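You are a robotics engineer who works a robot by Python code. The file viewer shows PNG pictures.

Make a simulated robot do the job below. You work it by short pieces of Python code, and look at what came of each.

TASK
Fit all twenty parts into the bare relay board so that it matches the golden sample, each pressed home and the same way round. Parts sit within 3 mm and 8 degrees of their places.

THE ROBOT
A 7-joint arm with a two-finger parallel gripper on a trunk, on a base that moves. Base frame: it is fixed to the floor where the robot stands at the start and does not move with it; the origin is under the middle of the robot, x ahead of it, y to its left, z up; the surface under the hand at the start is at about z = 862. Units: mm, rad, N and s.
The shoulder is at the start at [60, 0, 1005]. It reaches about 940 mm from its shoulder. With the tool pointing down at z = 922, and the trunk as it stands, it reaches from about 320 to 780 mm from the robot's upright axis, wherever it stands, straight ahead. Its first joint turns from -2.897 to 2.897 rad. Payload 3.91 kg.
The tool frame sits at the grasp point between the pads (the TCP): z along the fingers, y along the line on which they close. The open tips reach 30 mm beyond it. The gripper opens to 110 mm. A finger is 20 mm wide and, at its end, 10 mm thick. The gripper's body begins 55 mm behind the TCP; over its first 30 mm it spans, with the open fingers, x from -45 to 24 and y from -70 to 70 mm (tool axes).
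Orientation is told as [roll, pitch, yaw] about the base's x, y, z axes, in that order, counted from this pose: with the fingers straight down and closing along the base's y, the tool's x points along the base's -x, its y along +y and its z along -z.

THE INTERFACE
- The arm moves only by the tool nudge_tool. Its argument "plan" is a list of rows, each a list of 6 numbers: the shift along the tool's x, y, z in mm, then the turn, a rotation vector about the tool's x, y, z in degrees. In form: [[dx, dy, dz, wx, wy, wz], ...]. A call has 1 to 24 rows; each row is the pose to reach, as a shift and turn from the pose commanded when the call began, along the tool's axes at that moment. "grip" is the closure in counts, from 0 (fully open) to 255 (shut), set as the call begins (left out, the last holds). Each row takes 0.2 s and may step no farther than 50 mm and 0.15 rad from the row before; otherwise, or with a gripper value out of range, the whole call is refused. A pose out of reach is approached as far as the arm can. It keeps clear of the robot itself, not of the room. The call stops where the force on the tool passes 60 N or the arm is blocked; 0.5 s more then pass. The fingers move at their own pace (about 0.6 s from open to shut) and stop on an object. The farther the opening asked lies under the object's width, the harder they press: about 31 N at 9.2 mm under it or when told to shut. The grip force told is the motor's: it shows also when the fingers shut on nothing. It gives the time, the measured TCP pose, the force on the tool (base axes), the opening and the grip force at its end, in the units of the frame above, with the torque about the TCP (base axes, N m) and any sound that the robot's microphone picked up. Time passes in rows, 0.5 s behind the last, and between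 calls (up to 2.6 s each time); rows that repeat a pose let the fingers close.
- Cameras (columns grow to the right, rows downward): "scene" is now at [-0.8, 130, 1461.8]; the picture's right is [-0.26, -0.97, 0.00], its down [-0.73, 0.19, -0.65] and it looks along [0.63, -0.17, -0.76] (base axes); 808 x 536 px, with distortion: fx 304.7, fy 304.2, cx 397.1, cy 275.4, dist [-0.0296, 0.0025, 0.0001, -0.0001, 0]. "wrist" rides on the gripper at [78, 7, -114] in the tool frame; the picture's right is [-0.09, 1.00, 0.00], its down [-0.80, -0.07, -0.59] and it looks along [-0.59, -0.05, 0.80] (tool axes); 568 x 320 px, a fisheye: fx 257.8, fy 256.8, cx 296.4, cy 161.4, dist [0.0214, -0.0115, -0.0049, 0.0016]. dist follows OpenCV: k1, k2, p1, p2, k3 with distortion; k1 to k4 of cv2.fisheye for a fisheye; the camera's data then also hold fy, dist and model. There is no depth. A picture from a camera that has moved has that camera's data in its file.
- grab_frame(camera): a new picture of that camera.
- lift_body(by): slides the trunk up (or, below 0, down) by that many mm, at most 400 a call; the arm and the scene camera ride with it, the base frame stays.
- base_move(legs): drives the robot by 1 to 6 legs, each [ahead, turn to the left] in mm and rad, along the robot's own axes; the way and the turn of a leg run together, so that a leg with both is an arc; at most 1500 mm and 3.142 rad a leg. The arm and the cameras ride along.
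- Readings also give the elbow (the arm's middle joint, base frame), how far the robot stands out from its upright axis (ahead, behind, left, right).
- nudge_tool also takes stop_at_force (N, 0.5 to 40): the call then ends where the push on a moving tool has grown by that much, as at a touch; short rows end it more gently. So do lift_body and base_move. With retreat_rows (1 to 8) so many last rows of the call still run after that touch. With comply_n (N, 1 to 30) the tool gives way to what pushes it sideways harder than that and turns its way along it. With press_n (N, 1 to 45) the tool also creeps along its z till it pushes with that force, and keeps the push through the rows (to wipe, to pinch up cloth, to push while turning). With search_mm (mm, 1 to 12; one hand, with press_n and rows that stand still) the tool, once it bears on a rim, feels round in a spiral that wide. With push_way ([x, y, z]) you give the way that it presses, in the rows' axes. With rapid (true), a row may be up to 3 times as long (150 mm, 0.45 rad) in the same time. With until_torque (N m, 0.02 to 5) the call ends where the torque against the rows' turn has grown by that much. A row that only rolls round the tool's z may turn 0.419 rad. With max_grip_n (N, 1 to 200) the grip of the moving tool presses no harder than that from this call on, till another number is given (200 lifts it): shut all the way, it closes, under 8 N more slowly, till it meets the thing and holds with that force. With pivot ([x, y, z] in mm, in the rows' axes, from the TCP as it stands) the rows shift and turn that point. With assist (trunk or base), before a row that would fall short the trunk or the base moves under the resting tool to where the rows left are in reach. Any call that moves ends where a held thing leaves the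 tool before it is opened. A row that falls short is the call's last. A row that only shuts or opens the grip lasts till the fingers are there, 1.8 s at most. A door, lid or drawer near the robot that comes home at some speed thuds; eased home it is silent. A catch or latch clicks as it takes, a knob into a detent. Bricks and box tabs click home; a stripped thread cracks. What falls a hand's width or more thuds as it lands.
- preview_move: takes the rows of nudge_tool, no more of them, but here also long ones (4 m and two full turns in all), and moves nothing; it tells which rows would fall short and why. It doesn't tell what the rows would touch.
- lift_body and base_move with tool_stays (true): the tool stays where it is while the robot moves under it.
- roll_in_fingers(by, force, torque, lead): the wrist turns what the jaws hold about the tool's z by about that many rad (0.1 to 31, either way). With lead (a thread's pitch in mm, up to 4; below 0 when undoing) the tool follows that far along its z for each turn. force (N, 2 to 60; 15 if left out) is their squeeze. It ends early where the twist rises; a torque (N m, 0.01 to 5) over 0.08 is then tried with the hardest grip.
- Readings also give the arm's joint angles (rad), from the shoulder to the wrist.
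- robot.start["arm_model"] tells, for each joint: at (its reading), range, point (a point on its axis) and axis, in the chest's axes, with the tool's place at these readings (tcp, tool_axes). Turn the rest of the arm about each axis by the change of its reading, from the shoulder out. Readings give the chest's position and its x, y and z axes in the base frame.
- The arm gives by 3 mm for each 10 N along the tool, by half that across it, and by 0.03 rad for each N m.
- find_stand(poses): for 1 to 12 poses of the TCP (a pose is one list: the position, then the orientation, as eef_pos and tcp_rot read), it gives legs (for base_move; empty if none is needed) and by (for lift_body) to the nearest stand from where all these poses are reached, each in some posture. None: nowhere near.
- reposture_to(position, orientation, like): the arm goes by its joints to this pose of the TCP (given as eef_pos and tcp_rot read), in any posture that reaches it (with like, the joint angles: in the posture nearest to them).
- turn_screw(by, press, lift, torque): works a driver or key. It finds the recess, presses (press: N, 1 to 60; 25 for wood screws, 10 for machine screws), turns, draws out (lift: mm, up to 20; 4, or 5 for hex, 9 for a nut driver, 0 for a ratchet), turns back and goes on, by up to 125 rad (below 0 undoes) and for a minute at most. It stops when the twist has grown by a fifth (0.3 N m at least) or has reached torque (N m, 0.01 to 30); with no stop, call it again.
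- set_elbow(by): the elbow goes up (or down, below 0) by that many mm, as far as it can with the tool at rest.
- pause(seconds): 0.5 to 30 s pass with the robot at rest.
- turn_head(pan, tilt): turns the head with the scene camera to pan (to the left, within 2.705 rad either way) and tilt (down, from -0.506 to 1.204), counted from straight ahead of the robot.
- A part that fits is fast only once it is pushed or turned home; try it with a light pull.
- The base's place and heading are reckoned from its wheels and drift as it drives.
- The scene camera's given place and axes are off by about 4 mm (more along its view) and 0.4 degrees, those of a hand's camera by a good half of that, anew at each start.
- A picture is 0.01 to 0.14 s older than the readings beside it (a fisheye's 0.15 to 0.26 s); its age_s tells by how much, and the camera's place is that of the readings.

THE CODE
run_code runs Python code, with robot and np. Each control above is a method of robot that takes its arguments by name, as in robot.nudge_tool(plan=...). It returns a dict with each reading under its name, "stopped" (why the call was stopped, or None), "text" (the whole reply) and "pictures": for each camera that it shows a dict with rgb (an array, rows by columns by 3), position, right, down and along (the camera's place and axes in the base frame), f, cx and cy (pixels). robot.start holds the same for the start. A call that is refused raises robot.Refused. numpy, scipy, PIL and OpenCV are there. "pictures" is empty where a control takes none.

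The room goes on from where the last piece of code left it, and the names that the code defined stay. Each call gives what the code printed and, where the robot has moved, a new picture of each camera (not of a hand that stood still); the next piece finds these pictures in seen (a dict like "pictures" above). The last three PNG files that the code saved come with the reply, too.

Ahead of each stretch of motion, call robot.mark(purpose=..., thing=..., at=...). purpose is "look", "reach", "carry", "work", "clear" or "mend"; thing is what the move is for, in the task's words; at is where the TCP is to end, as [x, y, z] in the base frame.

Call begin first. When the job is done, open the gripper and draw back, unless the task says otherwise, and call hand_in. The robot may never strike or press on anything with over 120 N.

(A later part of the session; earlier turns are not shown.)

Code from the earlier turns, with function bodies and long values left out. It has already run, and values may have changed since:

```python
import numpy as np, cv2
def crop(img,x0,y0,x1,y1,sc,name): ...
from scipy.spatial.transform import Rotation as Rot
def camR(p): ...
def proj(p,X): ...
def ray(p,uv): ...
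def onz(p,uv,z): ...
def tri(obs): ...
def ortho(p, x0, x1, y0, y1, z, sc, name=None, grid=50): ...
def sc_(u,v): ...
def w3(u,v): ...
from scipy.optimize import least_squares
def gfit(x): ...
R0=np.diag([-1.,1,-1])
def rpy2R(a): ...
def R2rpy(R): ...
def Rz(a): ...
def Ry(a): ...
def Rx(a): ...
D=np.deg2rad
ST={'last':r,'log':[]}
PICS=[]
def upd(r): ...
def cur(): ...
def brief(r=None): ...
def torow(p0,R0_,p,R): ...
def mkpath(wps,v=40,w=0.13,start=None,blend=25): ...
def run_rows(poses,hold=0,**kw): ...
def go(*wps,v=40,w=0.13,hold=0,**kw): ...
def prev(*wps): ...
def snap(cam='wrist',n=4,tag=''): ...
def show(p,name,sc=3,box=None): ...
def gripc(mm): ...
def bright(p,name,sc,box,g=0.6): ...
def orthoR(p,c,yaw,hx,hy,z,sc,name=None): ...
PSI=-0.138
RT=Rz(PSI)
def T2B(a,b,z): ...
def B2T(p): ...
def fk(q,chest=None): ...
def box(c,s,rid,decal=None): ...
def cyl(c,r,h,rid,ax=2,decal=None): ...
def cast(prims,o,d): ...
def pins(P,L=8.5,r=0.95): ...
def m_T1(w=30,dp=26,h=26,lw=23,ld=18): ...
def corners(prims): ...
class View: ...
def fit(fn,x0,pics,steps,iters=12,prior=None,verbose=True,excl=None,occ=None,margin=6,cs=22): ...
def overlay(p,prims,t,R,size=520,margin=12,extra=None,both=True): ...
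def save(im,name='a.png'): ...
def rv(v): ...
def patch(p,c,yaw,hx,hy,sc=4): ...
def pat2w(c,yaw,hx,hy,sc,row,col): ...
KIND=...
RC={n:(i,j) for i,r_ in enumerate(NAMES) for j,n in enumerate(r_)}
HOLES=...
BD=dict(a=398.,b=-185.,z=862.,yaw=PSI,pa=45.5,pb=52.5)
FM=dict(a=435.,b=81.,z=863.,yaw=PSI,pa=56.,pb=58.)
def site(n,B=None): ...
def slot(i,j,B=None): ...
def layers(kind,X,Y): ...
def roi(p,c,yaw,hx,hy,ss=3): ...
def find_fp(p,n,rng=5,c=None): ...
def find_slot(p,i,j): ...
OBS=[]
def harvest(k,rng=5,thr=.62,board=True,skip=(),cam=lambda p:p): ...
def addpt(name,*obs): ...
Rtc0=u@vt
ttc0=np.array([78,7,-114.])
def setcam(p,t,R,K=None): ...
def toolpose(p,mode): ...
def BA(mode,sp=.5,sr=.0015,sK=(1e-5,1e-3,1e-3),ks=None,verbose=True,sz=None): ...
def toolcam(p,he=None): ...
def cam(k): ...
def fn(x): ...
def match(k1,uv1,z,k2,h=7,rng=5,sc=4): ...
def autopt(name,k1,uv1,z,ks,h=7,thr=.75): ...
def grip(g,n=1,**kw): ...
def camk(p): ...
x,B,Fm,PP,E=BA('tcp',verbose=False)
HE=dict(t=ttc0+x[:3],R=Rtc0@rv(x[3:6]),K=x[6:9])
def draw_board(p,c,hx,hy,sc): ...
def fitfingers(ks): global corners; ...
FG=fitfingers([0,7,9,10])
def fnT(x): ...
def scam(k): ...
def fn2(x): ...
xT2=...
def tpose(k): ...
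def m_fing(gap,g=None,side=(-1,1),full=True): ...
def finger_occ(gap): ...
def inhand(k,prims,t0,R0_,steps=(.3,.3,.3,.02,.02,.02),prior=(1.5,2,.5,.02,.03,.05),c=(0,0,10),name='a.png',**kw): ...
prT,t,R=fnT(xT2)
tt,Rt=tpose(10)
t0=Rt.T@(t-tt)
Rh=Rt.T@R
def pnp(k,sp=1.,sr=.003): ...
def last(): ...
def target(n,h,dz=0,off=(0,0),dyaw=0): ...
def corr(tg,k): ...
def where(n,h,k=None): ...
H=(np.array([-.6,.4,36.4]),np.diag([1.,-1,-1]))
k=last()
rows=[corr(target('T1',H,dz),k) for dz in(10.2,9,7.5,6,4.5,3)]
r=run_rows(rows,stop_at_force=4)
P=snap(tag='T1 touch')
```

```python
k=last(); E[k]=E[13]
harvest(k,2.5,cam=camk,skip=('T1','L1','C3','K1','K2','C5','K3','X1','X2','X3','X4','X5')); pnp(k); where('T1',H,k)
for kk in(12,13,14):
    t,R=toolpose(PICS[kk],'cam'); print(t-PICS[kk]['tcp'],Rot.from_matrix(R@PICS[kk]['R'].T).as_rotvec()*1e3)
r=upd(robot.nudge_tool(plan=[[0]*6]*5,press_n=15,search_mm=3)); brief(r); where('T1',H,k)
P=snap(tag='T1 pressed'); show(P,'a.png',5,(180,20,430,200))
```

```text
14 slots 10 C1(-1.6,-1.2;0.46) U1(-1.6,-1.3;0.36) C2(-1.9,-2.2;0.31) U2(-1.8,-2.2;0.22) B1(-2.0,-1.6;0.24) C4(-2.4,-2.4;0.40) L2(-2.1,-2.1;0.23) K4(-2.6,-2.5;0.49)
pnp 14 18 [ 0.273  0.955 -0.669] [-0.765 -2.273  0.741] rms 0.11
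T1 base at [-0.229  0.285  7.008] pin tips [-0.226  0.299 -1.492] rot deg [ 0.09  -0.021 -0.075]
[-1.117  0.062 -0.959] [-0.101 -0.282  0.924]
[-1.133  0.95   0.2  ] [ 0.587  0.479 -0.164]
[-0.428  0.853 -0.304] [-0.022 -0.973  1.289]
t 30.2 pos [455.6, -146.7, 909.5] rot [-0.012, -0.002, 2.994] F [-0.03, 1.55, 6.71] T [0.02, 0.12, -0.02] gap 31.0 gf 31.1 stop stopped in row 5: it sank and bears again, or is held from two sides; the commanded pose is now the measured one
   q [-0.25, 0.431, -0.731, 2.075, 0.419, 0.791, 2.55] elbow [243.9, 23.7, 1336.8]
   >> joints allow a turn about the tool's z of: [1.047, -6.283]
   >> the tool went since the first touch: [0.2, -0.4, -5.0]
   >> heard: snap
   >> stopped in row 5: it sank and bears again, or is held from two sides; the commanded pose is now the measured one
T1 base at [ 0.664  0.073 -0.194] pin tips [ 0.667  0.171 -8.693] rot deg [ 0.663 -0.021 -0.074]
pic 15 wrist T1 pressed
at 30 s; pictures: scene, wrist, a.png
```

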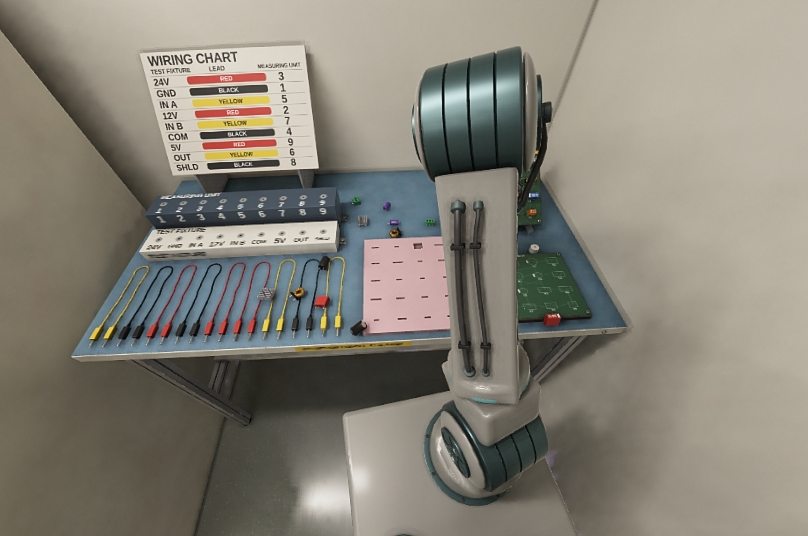

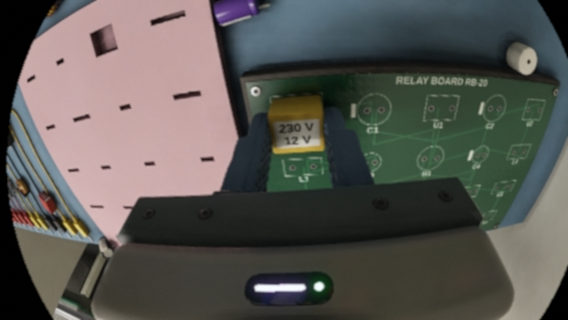

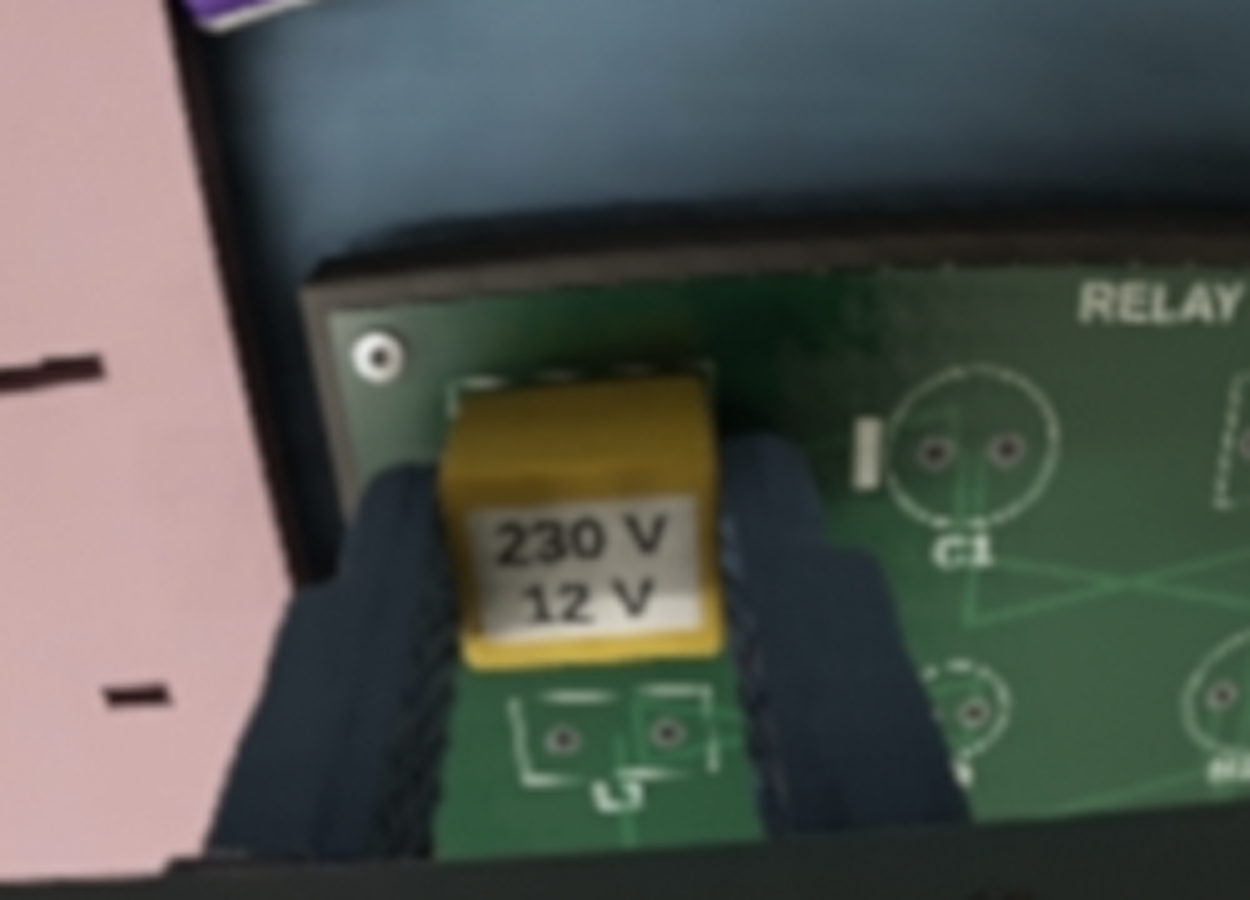

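```python
DONE=['T1']
k=last(); E[k]=E[14]
harvest(k,2.5,cam=camk,skip=('T1','C3','K1','K2','C5','K3','X1','X2','X3','X4','X5')); pnp(k); where('T1',H,k)
def m_B(r=10.5,h=15):
    def dec(X,f,ids): return np.where((f==5)&(np.hypot(X[:,0],X[:,1])<1.5),20,ids)
    return [cyl([0,0,h/2],r,h,1,decal=dec)]+pins(HOLES['B'])
X,res=tri([(cam(12),np.array(w3(1526,161))),(cam(6),np.array(w3(771,556))),(cam(0),np.array(w3(541,336)))]);print(X,B2T(X),res)
def fnB(x):
    R=rv([x[3],x[4],0])@Rz(x[5]); return m_B(x[6],x[7]),x[:3]-R@[0,0,x[7]],R
pics=[cam(12),cam(15),cam(6),cam(0)]
xB=fit(fnB,[*X,0.1,-.1,0,10.5,15],pics,[.3,.3,.3,.03,.03,0,.3,.4],iters=20)
save(np.vstack([np.hstack([overlay(p,*fnB(xB),size=400,margin=6) for p in pics[i:i+2]]) for i in(0,2)]))
print(B2T(fnB(xB)[2][:,2]),B2T(fnB(xB)[1]))
```

```text
15 slots 10 C1(1.5,0.2;0.55) U1(1.3,0.5;0.40) C2(1.4,0.4;0.39) U2(1.3,1.0;0.26) L1(1.6,-0.4;0.50) B1(1.7,0.4;0.32) C4(1.6,0.2;0.45) L2(2.0,1.2;0.27) K4(2.3,1.3;0.52)
pnp 15 19 [-0.451  1.228  0.361] [ 0.124 -0.263  0.055] rms 0.12
T1 base at [-0.168  0.259  0.838] pin tips [-0.183  0.362 -7.661] rot deg [ 0.697  0.1   -0.115]
[ 472.672 -325.613  879.331] [ 512.971 -257.496  879.331] [array([-0.4,  0.2]), array([-0.2,  0.1]), array([-0. ,  0.1])]
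x [ 472.544 -325.358  878.944   -0.015   -0.025    0.      11.189   14.486] 
sd [0.029 0.057 0.062 0.005 0.004 0.    0.03  0.117] cost 34.2 it 5
[-0.026  0.012  1.   ] [ 513.192 -257.428  864.464]
at 30 s; pictures: a.png
```

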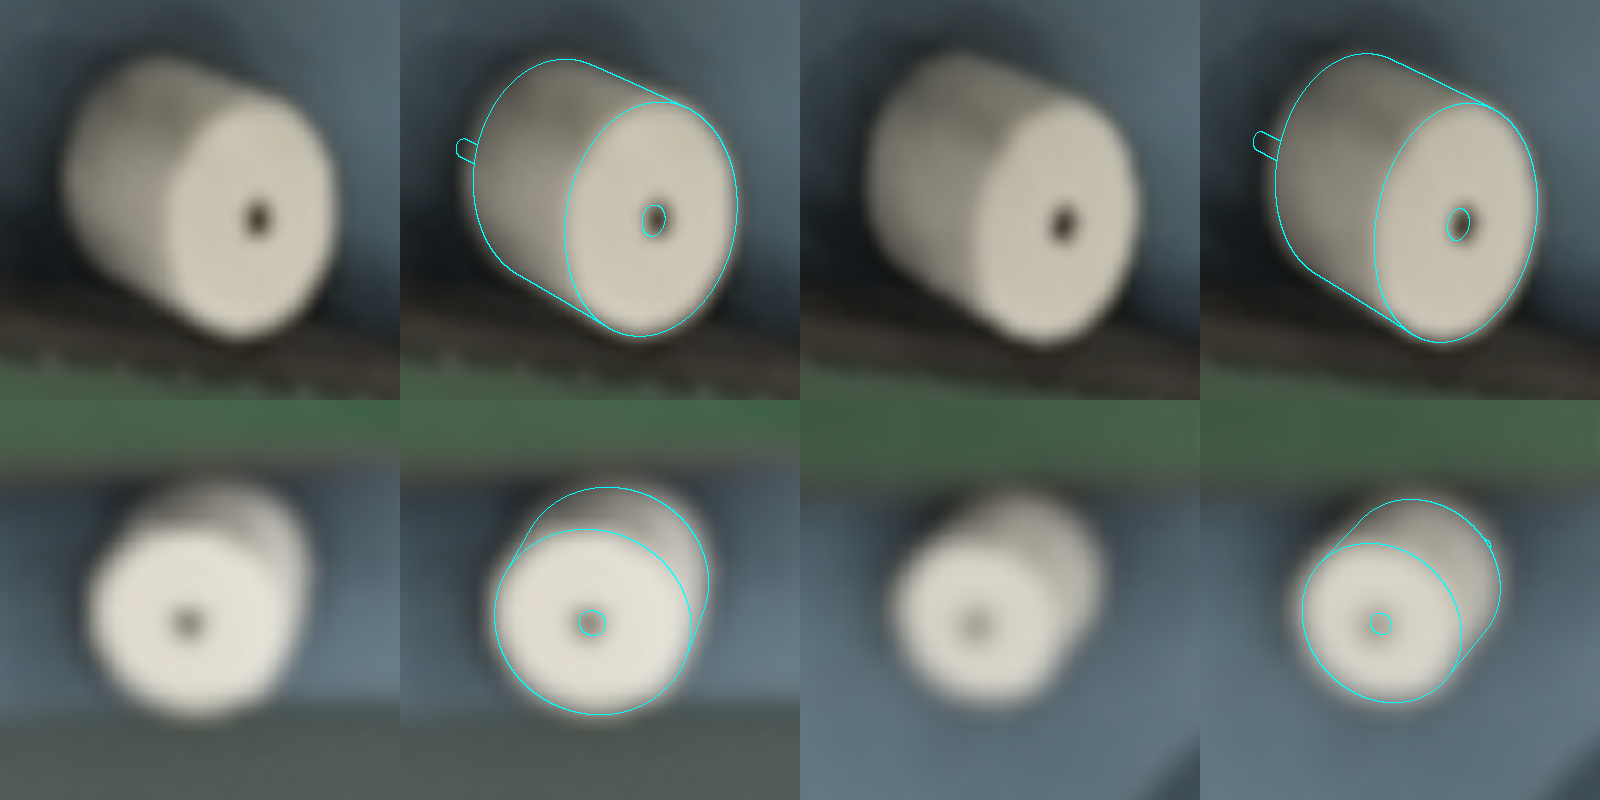

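```python
def lean(az,tilt,camlow=True):
    """tool leaning (its back end) towards azimuth az (table frame); camera on the lower side or not"""
    if camlow: return Rz(PSI+az-np.pi)@Ry(-tilt)@R0
    return Rz(PSI+az)@Ry(tilt)@R0
def fs(p,R):
    r=robot.find_stand(poses=[list(map(float,np.r_[p,R2rpy(R)]))]); return r['text'].replace('\n',' ')
for n in ['C1','C2','L1','L2','C5','K1','K4','X1','X2','X3','X5']:
    R=lean(np.pi,D(35)); p=site(n)+[0,0,10]-R[:,2]*18
    print(n,p.round(),fs(p,R))
for n in ['U1','U2','K2','K3']:
    R=lean(0,D(35)); p=site(n)+[0,0,10]-R[:,2]*18
    print(n,'back',p.round(),fs(p,R))
for az in (60,90,120,150,180):
    R=lean(D(az),D(55),False); p=T2B(480,70,875)-R[:,2]*18; print('stage',az,fs(p,R))
```

```text
C1 [ 437. -196.  897.] legs: [] by: 0.0
C2 [ 422. -298.  897.] legs: [] by: 0.0
L1 [ 400. -138.  897.] legs: [] by: -100.0
L2 [ 370. -343.  897.] legs: [] by: 0.0
C5 [ 341. -234.  897.] legs: [] by: -100.0
K1 [ 356. -131.  897.] legs: [[-75.0, 0.0]] by: 0.0
K4 [ 325. -337.  897.] legs: [] by: 0.0
X1 [ 311. -125.  897.] legs: [[0.0, -0.785], [-106.1, 0.0], [0.0, 0.785]] by: 0.0
X2 [ 304. -176.  897.] legs: [[0.0, -0.785], [-106.1, 0.0], [0.0, 0.785]] by: 0.0
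X3 [ 296. -227.  897.] legs: [] by: -100.0
X5 [ 281. -330.  897.] legs: [] by: 0.0
U1 back [ 450. -250.  897.] legs: [] by: 0.0
U2 back [ 435. -352.  897.] legs: [[0.0, -1.571], [75.0, 0.0], [0.0, 1.571]] by: 0.0
K2 back [ 369. -185.  897.] legs: [] by: 0.0
K3 back [ 353. -288.  897.] legs: [] by: 0.0
stage 60 legs: [] by: 0.0
stage 90 legs: [] by: 0.0
stage 120 legs: [] by: 0.0
stage 150 legs: [] by: 0.0
stage 180 legs: [[-75.0, 0.0]] by: 0.0
at 30 s; pictures: scene, wrist
```

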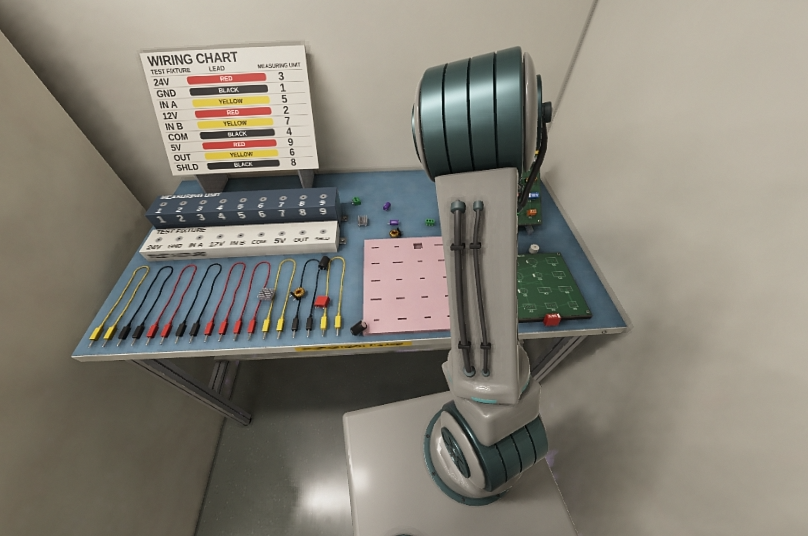

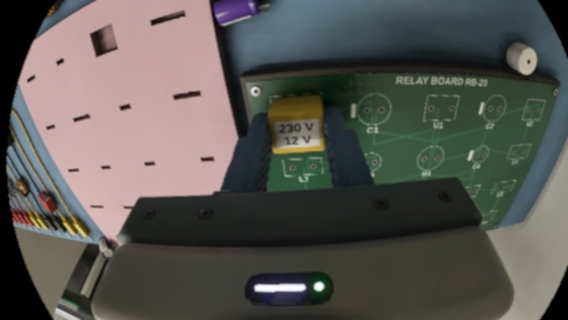

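```python
HAND=[box([-10.5,0,-70],[69,140,30],1),box([-8,0,-103],[74,130,40],2),cyl([0,0,-140],42,40,3),box([90,7,-130],[36,44,40],4),box([55,5,-150],[50,20,20],5)]
def hand_overlay(ps,t,R,gap,size=800):
    return overlay(ps,HAND+m_fing(gap),t,R,size=size,margin=25)
im=hand_overlay(scam(1),PICS[1]['tcp'],PICS[1]['R'],110)
save(im,'a.png')
# golden sample geometry
gs=[('scr BL',[(0,w3(923,487)),(7,w3(437,179))]),('buz',[(2,w3(907,286)),(7,w3(141,565))])]
for nm,ob in gs: print(nm,B2T(tri([(cam(k),np.array(u)) for k,u in ob])[0]))
S9=snap('scene'); 
```

```text
scr BL [598.298 -35.456 894.033]
buz [ 674.517 -166.154  977.961]
pic 16 scene
at 30 s; pictures: a.png
```

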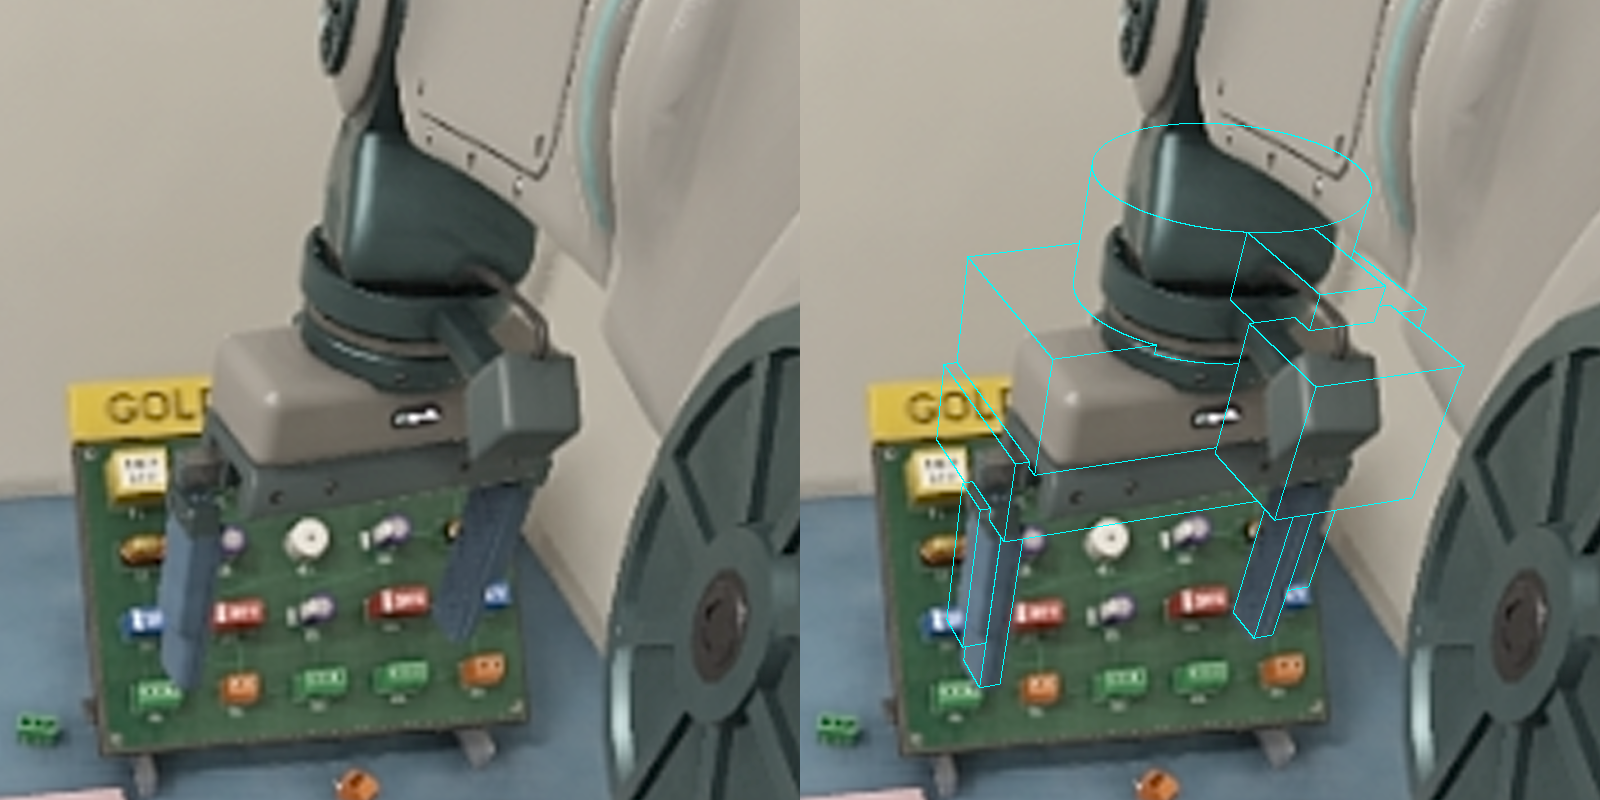

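```python
ZT=856.
def m_cap(r=8,h=24,sp=3.75,sw=D(28),L=8.5):
    def dec(X,f,ids):
        ang=np.abs(np.arctan2(X[:,0],X[:,1])); rr=np.hypot(X[:,0],X[:,1])
        ids=np.where((f==0)&(ang<sw)&(X[:,2]>.17*h),20,ids)
        ids=np.where((f==5)&(rr<.7*r),21,ids); ids=np.where((f==5)&(rr>=.7*r)&(ang<sw),22,ids)
        return ids
    return [cyl([0,0,h/2],r,h,1,decal=dec)]+pins([(0,sp),(0,-sp)],L)
def m_X(n,w,d=13,h=17,hz=6.,L=8.5):
    ys=(np.arange(n)-(n-1)/2)*7.5
    def dec(X,f,ids):
        dy=np.min(np.abs(X[:,1:2]-ys),1)
        ids=np.where((f==0)&(dy<2.1)&(abs(X[:,2]-hz)<2.8),20,ids)
        ids=np.where((f==5)&(np.hypot(dy,X[:,0])<2.5),21,ids); return ids
    return [box([0,0,h/2],[d,w,h],1,dec)]+pins([(0,y) for y in ys],L)
def m_K(w=29,d=13,h=25,L=8.5):
    def dec(X,f,ids): return np.where((f==5)&(abs(X[:,0])<d/2-1)&(abs(X[:,1]-(w/2-3.3))<1.8),20,ids)
    return [box([0,0,h/2],[d,w,h],1,dec)]+pins(HOLES['K'],L)
def m_U(w=24,d=18,h=30,L=8.5):
    def dec(X,f,ids):
        p=(w-1.6)/5; g=np.abs((X[:,1]+p*2.5+p/2)%p-p/2)>.8
        return np.where(g&((f==1)|((f>=4)&(X[:,0]>0))),20+f,ids)
    return [box([0,0,h/2],[d,w,h],1,dec)]+pins(HOLES['U'],L)
def m_L(w=28,d=13,hb=4,r=13.5,zc=16.5,th=11,L=8.5):
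    def dec(X,f,ids):
        rr=np.hypot(X[:,1],X[:,2]-zc); return np.where(rr<3.5,30,np.where(rr<6,31,20))
    return [box([0,0,hb/2],[d,w,hb],1),cyl([0,0,zc],r,th*.45,2,0,dec),cyl([0,0,zc],r-2,th,2,0,dec)]+pins(HOLES['L'],L)
def lyingR(az,roll=0,pitch=0):
    """top of the part points to azimuth az (base frame); roll 0 = front face up"""
    return Rz(az)@Ry(np.pi/2-pitch)@Rz(roll)
PARTS={}
def fitlying(nm,mf,shape,sstep,ks,c_uv,az,roll=0,zc=None,hc=10,rstep=0.,pstep=0.,zstep=.3,size=330,both=True,xy=None,prior=None):
    pics=[cam(k) for k in ks]
    c=onz(pics[0],np.array(c_uv),zc) if xy is None else np.r_[xy,zc]
    def fn(x):
        R=lyingR(x[3],x[4],x[5]); return mf(*x[6:]),x[:3]-R@[0,0,hc],R
    x=fit(fn,np.r_[c,az,roll,0,shape],pics,[.3,.3,zstep,.025,rstep,pstep]+list(sstep),prior=prior or [8,8,2,1,.6,.1]+[2.5]*len(shape),iters=22,verbose=False)
    pr,t,R=fn(x); PARTS[nm]=dict(prims=pr,t=t,R=R,x=x)
    print(nm,'c(table)',B2T(x[:3]).round(1),'az(table) %.1f roll %.1f pitch %.1f'%(np.rad2deg(x[3]-PSI),np.rad2deg(x[4]),np.rad2deg(x[5])),'shape',x[6:].round(2),'sd',fit.sd[:3].round(2),np.rad2deg(fit.sd[3:6]).round(1),'cost %.0f'%fit.cost)
    return np.hstack([overlay(p,pr,t,R,size=size,margin=5,both=both) for p in pics[:2]])
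ims=[fitlying('green1',lambda *s:m_X(3,*s),[23,13,17,6,8.5],[.3]*5,[7,2,0],w3(622,268),-0.27,zc=862.5,hc=8),
fitlying('purple2',lambda r,h,L:m_cap(r,h,L=L),[7.5,24,8.5],[.2,.3,.3],[7,9,10],w3(932,245),-1.6,roll=-.2,zc=864,hc=12,rstep=.06),
fitlying('hs1',m_U,[24,18,30,8.5],[.3]*4,[7,10,9],w3(1199,268),-0.1,roll=np.pi,zc=865,hc=15),
fitlying('toroid1',m_L,[28,13,4,13.5,16.5,11,8.5],[.3]*7,[7,0],w3(930,111),1.9,zc=862.5,hc=16.5),
fitlying('black1',lambda r,h,L:m_cap(r,h,5,L=L),[11,33,8.5],[.2,.3,.3],[10,9],(378,42),-0.1,roll=-.3,zc=867.5,hc=16,rstep=.06,pstep=.02)]
save(np.vstack(ims))
```

```text
green1 c(table) [647.1   5.7 860.5] az(table) -14.2 roll 0.0 pitch 0.0 shape [24.9  14.4  16.71  7.33  7.6 ] sd [0.12 0.08 0.18] [0.4 0.  0. ] cost 32
purple2 c(table) [651.2 111.1 863.4] az(table) -96.2 roll 0.6 pitch 0.0 shape [ 6.95 23.79  7.89] sd [0.07 0.11 0.1 ] [0.3 1.2 0. ] cost 30
hs1 c(table) [663.7 203.1 864.4] az(table) -0.5 roll 180.0 pitch 0.0 shape [25.04 17.58 30.27  7.67] sd [0.11 0.03 0.08] [0.1 0.  0. ] cost 42
toroid1 c(table) [609.1 110.8 859. ] az(table) 110.3 roll 0.0 pitch 0.0 shape [20.7  14.28  9.66 12.37 20.24  8.72  5.16] sd [0.1  0.2  0.33] [0.6 0.  0. ] cost 51
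black1 c(table) [506.8 301.  866.1] az(table) -14.2 roll -4.4 pitch 2.8 shape [11.02 30.57  6.83] sd [0.08 0.08 0.31] [0.2 1.  0.7] cost 63
at 30 s; pictures: a.png
```

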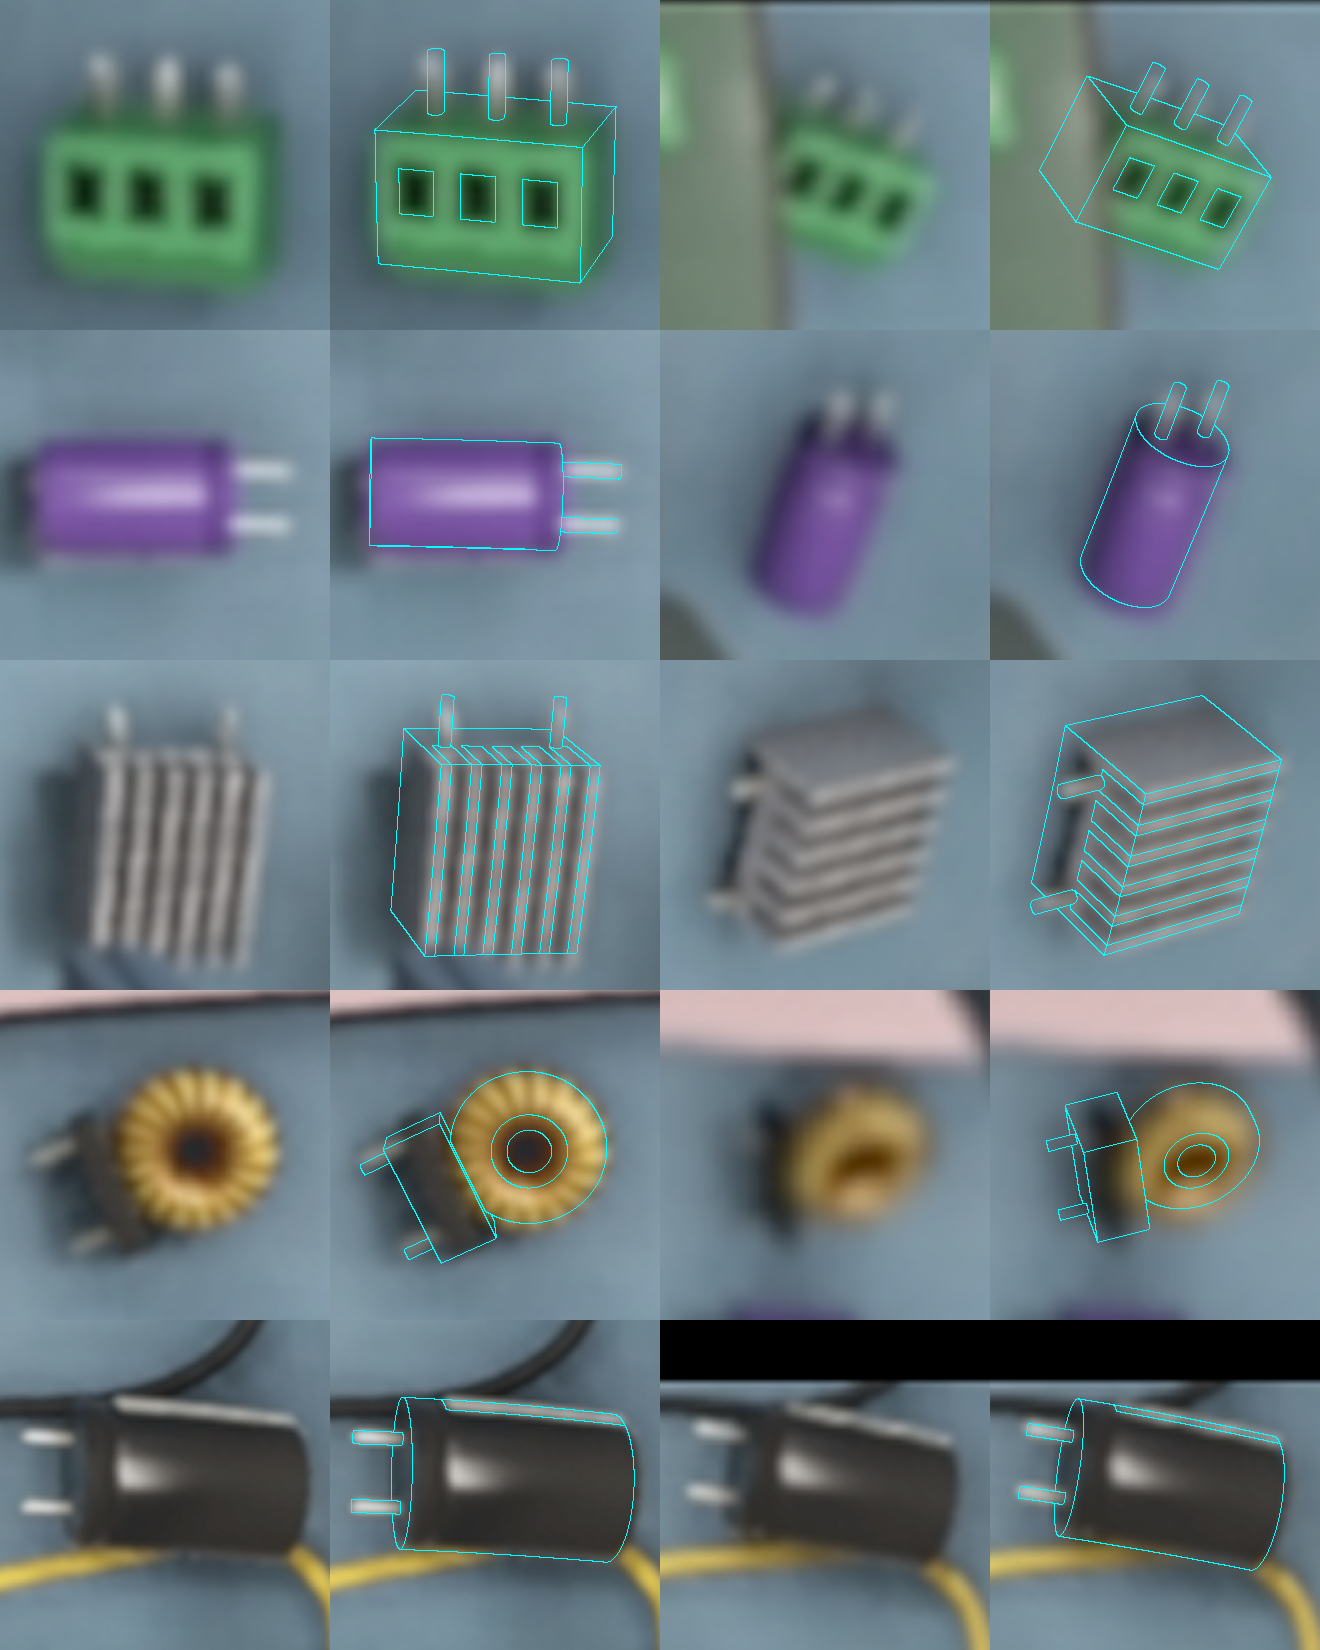

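```python
PL=7.6
HGT={'T':24,'CB':32,'CS':24,'U':30,'L':30,'B':15,'K':26,'X3':18,'X2':18}
SZ={'T':(26,32),'CB':(22,22),'CS':(15,15),'U':(18,25),'L':(13,27),'B':(22,22),'K':(13,29),'X3':(14,25),'X2':(14,17)}
def ebox(nm,lo,hi): lo=np.array(lo,float);hi=np.array(hi,float); return (nm,(lo+hi)/2,(hi-lo)/2,np.eye(3))
RGo=Ry(-D(40)); GO=np.array([598.3,-35.5,894.])
TT=dict(R=RT.copy(),t=np.zeros(3))   # table frame -> base frame
def T2B(a,b,z): return TT['R']@np.array([a,b,z],float)+TT['t']
def B2T(p): return (np.asarray(p,float)-TT['t'])@TT['R']
LOOSE={'green1':(647,6,870,17),'purple2':(651,111,871,15),'hs1':(664,203,874,21),'toroid1':(609,111,870,20),'black1':(507,301,879,20),'red1':(386,296,873,21),'toroid2':(412,352,873,20),'hs2':(418,425,878,22),'black2':(305,205,897,16),'red2':(292,-238,890,17),'buzzer':(513,-257,880,11),'orange1':(571,-189,870,14),'purple1':(543,-55,871,15),'purple3':(737,128,871,15),'green2':(742,212,870,17)}
def env(skip=()):
    L=[ebox('table',[277,-392,800],[910,805,ZT]),ebox('board',[302,-324,850],[502,-46,BD['z']]),ebox('foam',[292,-38,850],[583,200,FM['z']]),
       ebox('fixture',[556,266,850],[632,790,897]),ebox('unit',[632,266,850],[720,790,965]),ebox('chart',[735,275,850],[900,790,1400]),
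       ebox('backwall',[925,-600,0],[1000,900,2500]),ebox('rightwall',[-1000,-500,0],[1000,-405,2500]),ebox('leads',[290,245,850],[545,790,ZT+9])]
    L.append(('golden',GO+RGo@[103,-130,-9],np.array([115,141,9.]),RGo))
    for n,(i,j) in RC.items():
        k=KIND[n]; L.append(('g'+n,GO+RGo@[21+45*(3-i),-26-52*j,HGT[k]/2],np.array([SZ[k][0],SZ[k][1],HGT[k]])/2,RGo))
        if n in DONE: L.append((n,B2T(site(n))+[0,0,HGT[k]/2],np.array([SZ[k][0],SZ[k][1],HGT[k]])/2,np.eye(3)))
    for b in(-52,-279):
        for a0,a1,z in((568,640,875),(640,700,925),(700,775,985)): L.append(ebox('stand',[a0,b-8,850],[a1,b+8,z]))
    for n,(a,b,z,r) in LOOSE.items(): L.append(ebox(n,[a-r,b-r,850],[a+r,b+r,z]))
    return [e for e in L if e[0] not in skip]
def boxpts(lo,hi,st=7):
    g=[np.linspace(l,h,max(2,int((h-l)/st)+2)) for l,h in zip(lo,hi)]; G=np.stack(np.meshgrid(*g,indexing='ij'),-1).reshape(-1,3)
    return G[(np.isclose(G,lo)|np.isclose(G,hi)).any(1)]
TIP=27.
def handpts(gap):
    g=gap/2+.5; P={}
    P['finger']=np.vstack([np.vstack([boxpts([-9.2,g,2],[10.8,g+10,TIP],4),boxpts([-9.2,g,-58],[10.8,g+17,2],6)])*[1,s,1] for s in(1,-1)])
    P['body']=np.vstack([boxpts([-45,-70,-88],[24,70,-58],10),boxpts([-45,-56,-110],[30,56,-88],12)])
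    P['cam']=np.vstack([boxpts([68,-9,-142],[102,23,-108],8),boxpts([30,-5,-140],[70,18,-120],10)])
    an=np.linspace(0,2*np.pi,20,endpoint=False)
    P['wrist']=np.array([[r*np.cos(a),r*np.sin(a),z] for r,z in((40,-112),(40,-135),(50,-160),(62,-185),(62,-210),(55,-240),(30,-262)) for a in an])
    return P
def clearance(p,R,gap,skip=(),EN=None):
    EN=EN or env(skip); out=[]
    for pn,P in handpts(gap).items():
        X=B2T(P@R.T+p)
        for nm,c,h,Rb in EN:
            q=np.abs((X-c)@Rb)-h; d=np.linalg.norm(np.maximum(q,0),axis=1)+np.minimum(q.max(1),0); out.append((round(float(d.min()),1),pn,nm))
    return sorted(out)
def chk(poses,gap,skip=(),n=4):
    EN=env(skip); best={}
    for i,(p,R) in enumerate(poses):
        for d,a,b in clearance(p,R,gap,EN=EN)[:8]:
            if d<best.get((a,b),(1e9,))[0]: best[(a,b)]=(d,i)
    o=sorted((v[0],k[0],k[1],v[1]) for k,v in best.items()); print('clear',len(poses),'rows',o[:n]); return o[0][0]
def prevrows(poses):
    idx=np.unique(np.linspace(0,len(poses)-1,min(24,len(poses))).round().astype(int)); return prev(*[poses[i] for i in idx])
Rg=lean(np.pi,D(30))
tip=T2B(516,-257.4,871); pg=tip-Rg[:,2]*TIP
print(clearance(pg,Rg,34,('buzzer',))[:5])
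p,R=cur()
path=mkpath([(p+[0,0,32],R),(T2B(470,-170,965),lean(-np.pi/2+np.pi,0)@np.eye(3)),(pg-Rg[:,2]*45,Rg)],w=.14)
print(R2rpy(path[len(path)//2][1])); chk(path[3:],44); prevrows(path)
```

```text
[(1.1, 'finger', 'board'), (9.6, 'finger', 'table'), (43.0, 'finger', 'orange1'), (44.0, 'finger', 'stand'), (60.0, 'body', 'board')]
[ 0.014 -0.014 -1.657]
clear 22 rows [(23.9, 'finger', 'T1', 0), (31.9, 'finger', 'board', 21), (32.2, 'finger', 'buzzer', 21), (48.6, 'finger', 'table', 21)]
would fall short: row 24 (row 24: joint 7 at its end (1 is at the shoulder); short by 1.0 mm and 1.606 rad; another posture of the arm reaches the last pose; with assist the robot looks for a place from which the rows are in reach)
at 30 s; pictures: scene, wrist
```

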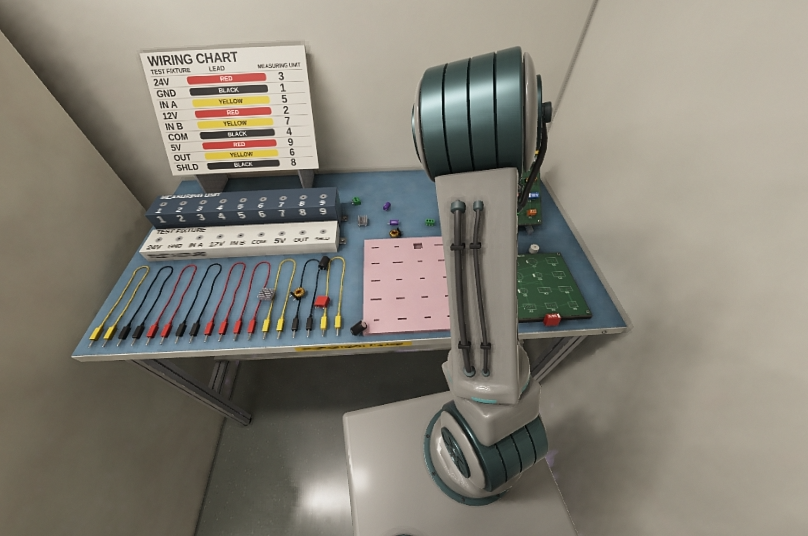

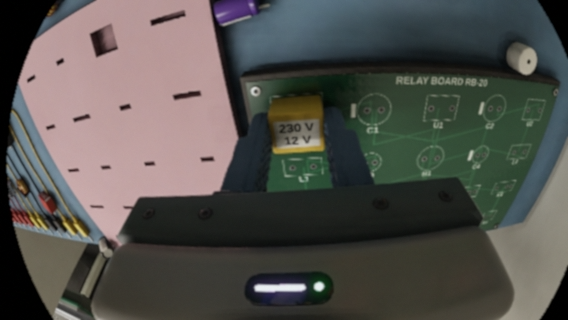

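```python
def rows_of(poses,base=None):
    p0,Ra=base or cur(); out=[];pv=np.zeros(3)
    for p,R in poses:
        r=np.array(torow(p0,Ra,p,R)); v=r[3:]; n=np.linalg.norm(v)
        if n>1e-6:
            alt=v*(n-360)/n
            if np.linalg.norm(alt-pv)<np.linalg.norm(v-pv): v=alt
        pv=v; out.append(list(map(float,np.r_[r[:3],v])))
    return out
def run_rows(poses,hold=0,**kw):
    poses=list(poses)+[poses[-1]]*hold; base=cur()
    nch=int(np.ceil(len(poses)/24)); sz=int(np.ceil(len(poses)/nch))
    while poses:
        ch=poses[:sz]; poses=poses[sz:]
        r=upd(robot.nudge_tool(plan=rows_of(ch,base),**kw)); base=ch[-1]
        if r['stopped']: break
    ST['cmd']=None if r['stopped'] else base
    return r
def prev(*wps):
    r=robot.preview_move(plan=rows_of(wps)); print(r['text']); return 'every row is in reach' in r['text']
ok=prevrows(path)
if ok:
    robot.mark(purpose='clear',thing='transformer T1',at=list(p+[0,0,32]))
    grip(gripc(44))
    robot.mark(purpose='reach',thing='buzzer B1',at=list(pg))
    r=run_rows(path); brief(r)
    P=snap(tag='buzzer hover'); show(P,'a.png',3)
```

```text
every row is in reach
t 30.7 pos [455.8, -146.6, 909.6] rot [-0.012, -0.004, 2.994] F [-0.65, 0.1, -0.36] T [-0.01, 0.02, -0.05] gap 44.2 gf 0.1 stop None
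   q [-0.25, 0.431, -0.733, 2.075, 0.419, 0.791, 2.55] elbow [244.2, 21.4, 1337.1]
   >> joints allow a turn about the tool's z of: [1.047, -6.283]
t 36.6 pos [440.4, -320.5, 932.7] rot [0.0, -0.527, -0.137] F [-0.2, 0.4, -0.2] T [-0.02, -0.03, -0.03] gap 44.2 gf 0.1 stop None
   q [1.07, 0.34, 0.274, 2.108, 0.7, 0.374, -1.309] elbow [145.4, -136.6, 1352.5]
   >> joints allow a turn about the tool's z of: [4.712, -3.316]
pic 17 wrist buzzer hover
at 37 s; pictures: scene, wrist, a.png
```

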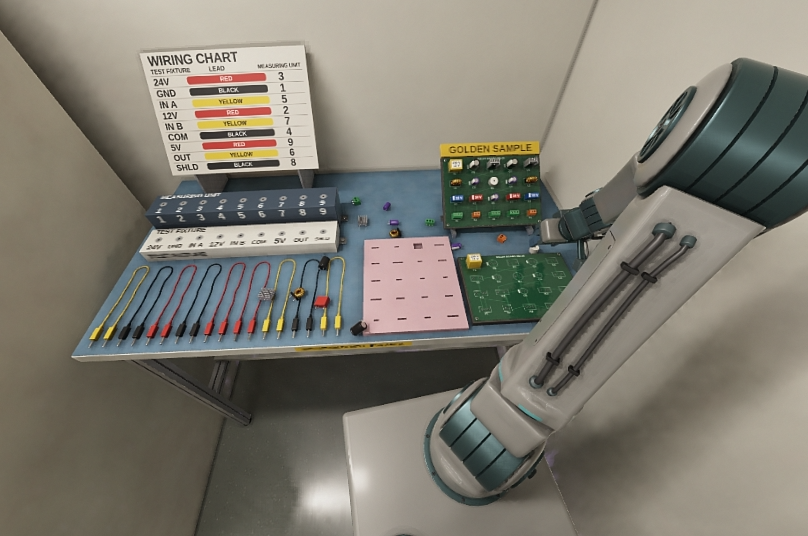

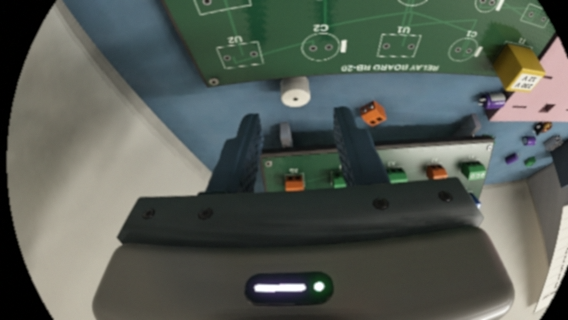

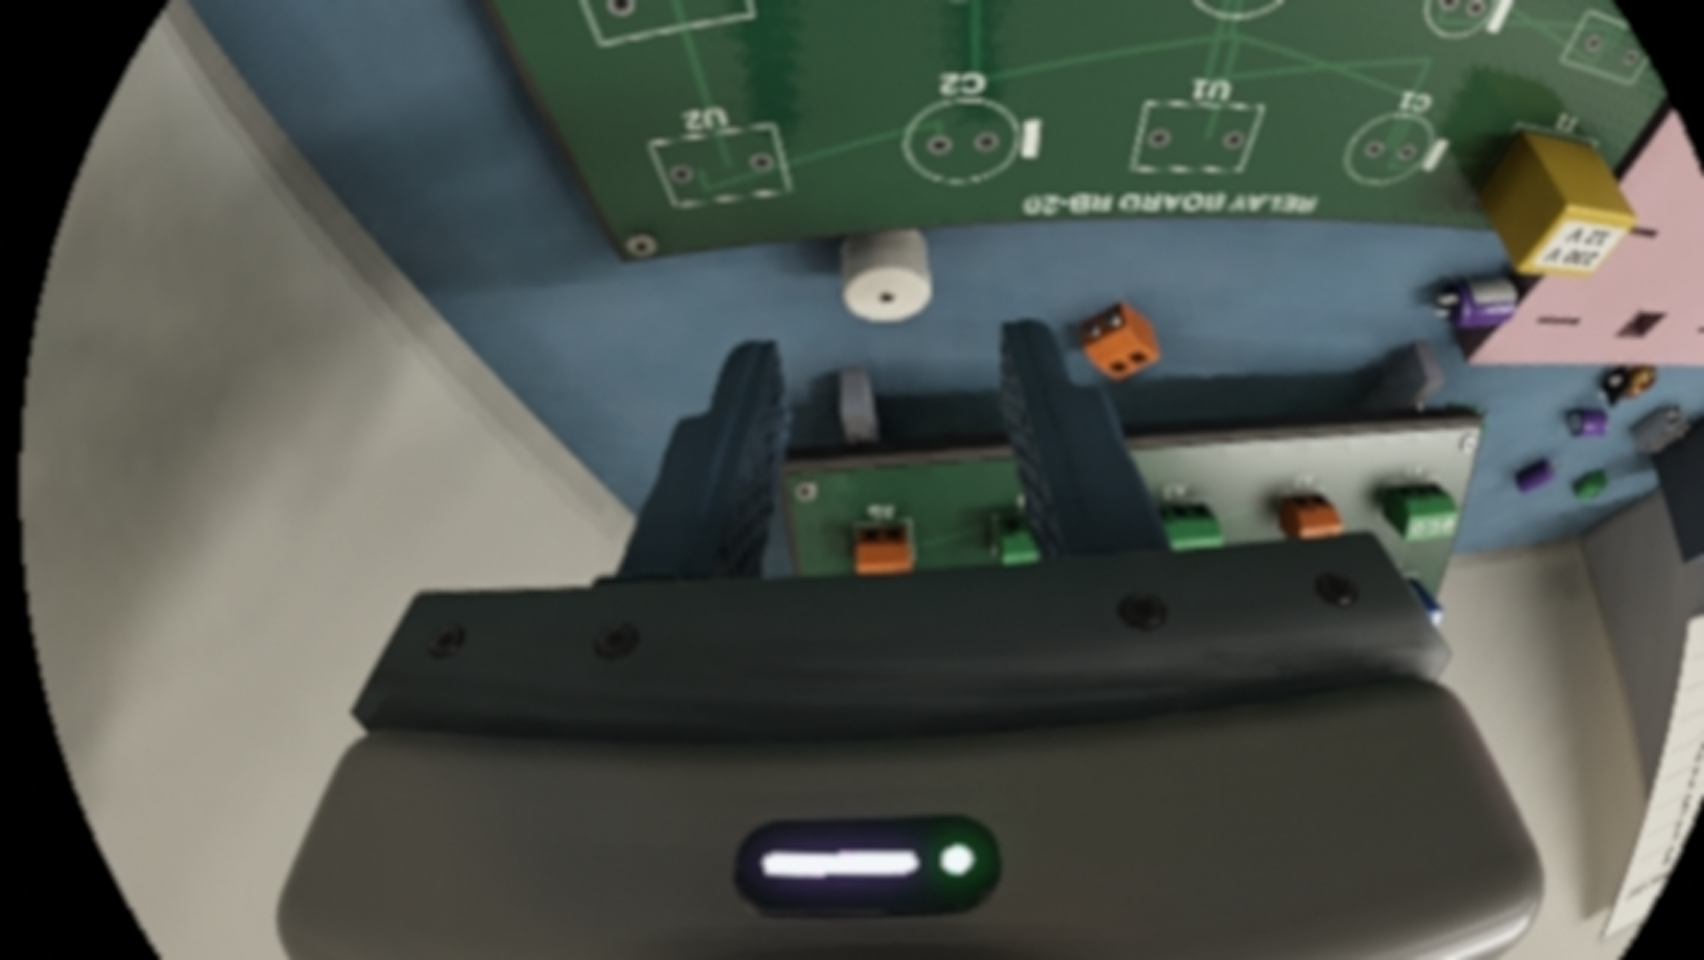

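```python
def recal(verbose=True,**kw):
    global HE
    x,B,Fm,PP,E_=BA('tcp',sp=.6,sr=.0015,verbose=verbose,**kw); BD.update(B); FM.update(Fm); HE=dict(t=ttc0+x[:3],R=Rtc0@rv(x[3:6]),K=x[6:9]); E.update(E_); return PP
k=last(); harvest(k,4,cam=camk,skip=[n for n in RC if n not in('U2','C2','U1','C1','L1')])
OBS.append((k,'p','gscrew',np.array(w3(1467,443))))
PP=recal()
xB=fit(fnB,xB,[cam(17),cam(12),cam(15),cam(6)],[.3,.3,.3,.03,.03,0,.3,.4],iters=20); print(B2T(xB[:3]),B2T(fnB(xB)[2][:,2]))
```

```text
17 slots 2 C1(-3.1,-1.9;0.50) U1(-2.7,-1.1;0.37) C2(-2.2,-0.6;0.47) U2(-2.0,0.0;0.48)
tcp cost 81.3 he [-3.13   0.129 -3.109] [-0.708 -4.002 -0.189] sd [0.358 0.301 0.95 ] [1.178 0.966 1.107] K [ 0.  0. -0.]
 board [ 402.182 -185.39   870.98    -0.145   44.89    51.926] [0.296 0.28  0.987 0.001 0.087 0.095] 
 foam [437.591  81.193 866.793  -0.146  55.874  57.932]
   0 [-0.354  0.491  0.773] [1.083 0.806 0.923] rms 0.28 36
   2 [-0.096 -0.352 -0.15 ] [-0.863  0.294  0.184] rms 0.20 4
   6 [ 1.011 -0.344 -0.638] [-1.231 -2.92  -1.05 ] rms 0.19 34
   7 [-0.873 -0.378 -0.702] [-0.369  0.358  0.053] rms 0.18 8
   9 [ 0.271  0.803 -0.198] [0.668 0.109 0.031] rms 0.15 15
   10 [ 0.144 -0.215  0.289] [-0.071 -0.279  0.649] rms 0.11 12
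   12 [-0.026 -0.666  0.267] [-0.197 -1.043  0.95 ] rms 0.13 18
   13 [-0.604 -0.338  0.206] [-1.168  0.375  0.017] rms 0.11 18
   14 [ 0.512  0.323 -0.754] [-0.177 -0.951  1.055] rms 0.12 18
   15 [-0.272  0.586  0.254] [0.527 0.135 0.371] rms 0.12 19
   17 [0.286 0.09  0.653] [ 1.191 -0.48  -3.358] rms 0.39 7
x [ 472.47  -325.792  877.207   -0.02    -0.015    0.      11.133   14.055] 
sd [0.026 0.034 0.036 0.004 0.004 0.    0.026 0.114] cost 40.0 it 11
[ 512.795 -257.7    877.207] [-0.017  0.018  1.   ]
at 37 s; pictures: none, as the robot has not moved
```

```python
ZT=BD['z']-16.5
cB=B2T(xB[:3]); tip=T2B(cB[0]+3,cB[1]-FG[4]*0,cB[2]-8); pg=tip-Rg[:,2]*TIP
k=last()
rows=[corr((pg+Rg[:,2]*s,Rg),k) for s in(-35,-20,-8,0)]
r=run_rows(rows,grip=gripc(36)); brief(r)
base=ST['cmd']
r=upd(robot.nudge_tool(plan=[[0,0,s,0,0,0] for s in(3,6,9,12,15,18,21)],stop_at_force=3)); brief(r)
P=snap(tag='touch table'); k=last(); show(P,'a.png',5,(180,20,430,200))
harvest(k,3,cam=camk,skip=[n for n in RC if n not in('U2','C2','U1','C1','L2','C4','B1','C3')]); pnp(k)
t,R=tpose(k); print('tip length if the bench is at',ZT,':',(t[2]+R[2,0]*10-ZT)/-R[2,2], B2T(t))
```

```text
t 37.8 pos [462.1, -323.6, 890.7] rot [0.0, -0.527, -0.136] F [-0.4, 0.9, -0.3] T [0.01, 0.02, -0.03] gap 36.3 gf 0.1 stop None
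   q [1.068, 0.463, 0.318, 2.077, 0.737, 0.271, -1.358] elbow [167.8, -171.6, 1328.9]
   >> joints allow a turn about the tool's z of: [4.712, -3.316]
t 39.4 pos [467.6, -325.2, 880.7] rot [0.0, -0.527, -0.137] F [-0.1, 0.6, 0.7] T [0.0, 0.03, 0.0] gap 36.3 gf 0.1 stop stopped in row 6: the force on the tool changed by as much as was asked; the commanded pose now lies on the row's line, as far along as the tool got
   q [1.065, 0.496, 0.326, 2.065, 0.74, 0.246, -1.361] elbow [173.8, -181.6, 1324.1]
   >> joints allow a turn about the tool's z of: [4.712, -3.491]
   >> stopped in row 6: the force on the tool changed by as much as was asked; the commanded pose now lies on the row's line, as far along as the tool got
pic 18 wrist touch table
18 slots 0 U1(-2.0,-0.6;0.38) C2(-1.9,0.2;0.60) U2(-2.2,1.0;0.58)
pnp 18 3 [ 0.77  -0.465  1.086] [-0.425  0.263  1.272] rms 0.10
tip length if the bench is at 854.4799439378054 : 25.772736563713245 [ 508.716 -258.139  881.786]
at 39 s; pictures: scene, wrist, a.png
```

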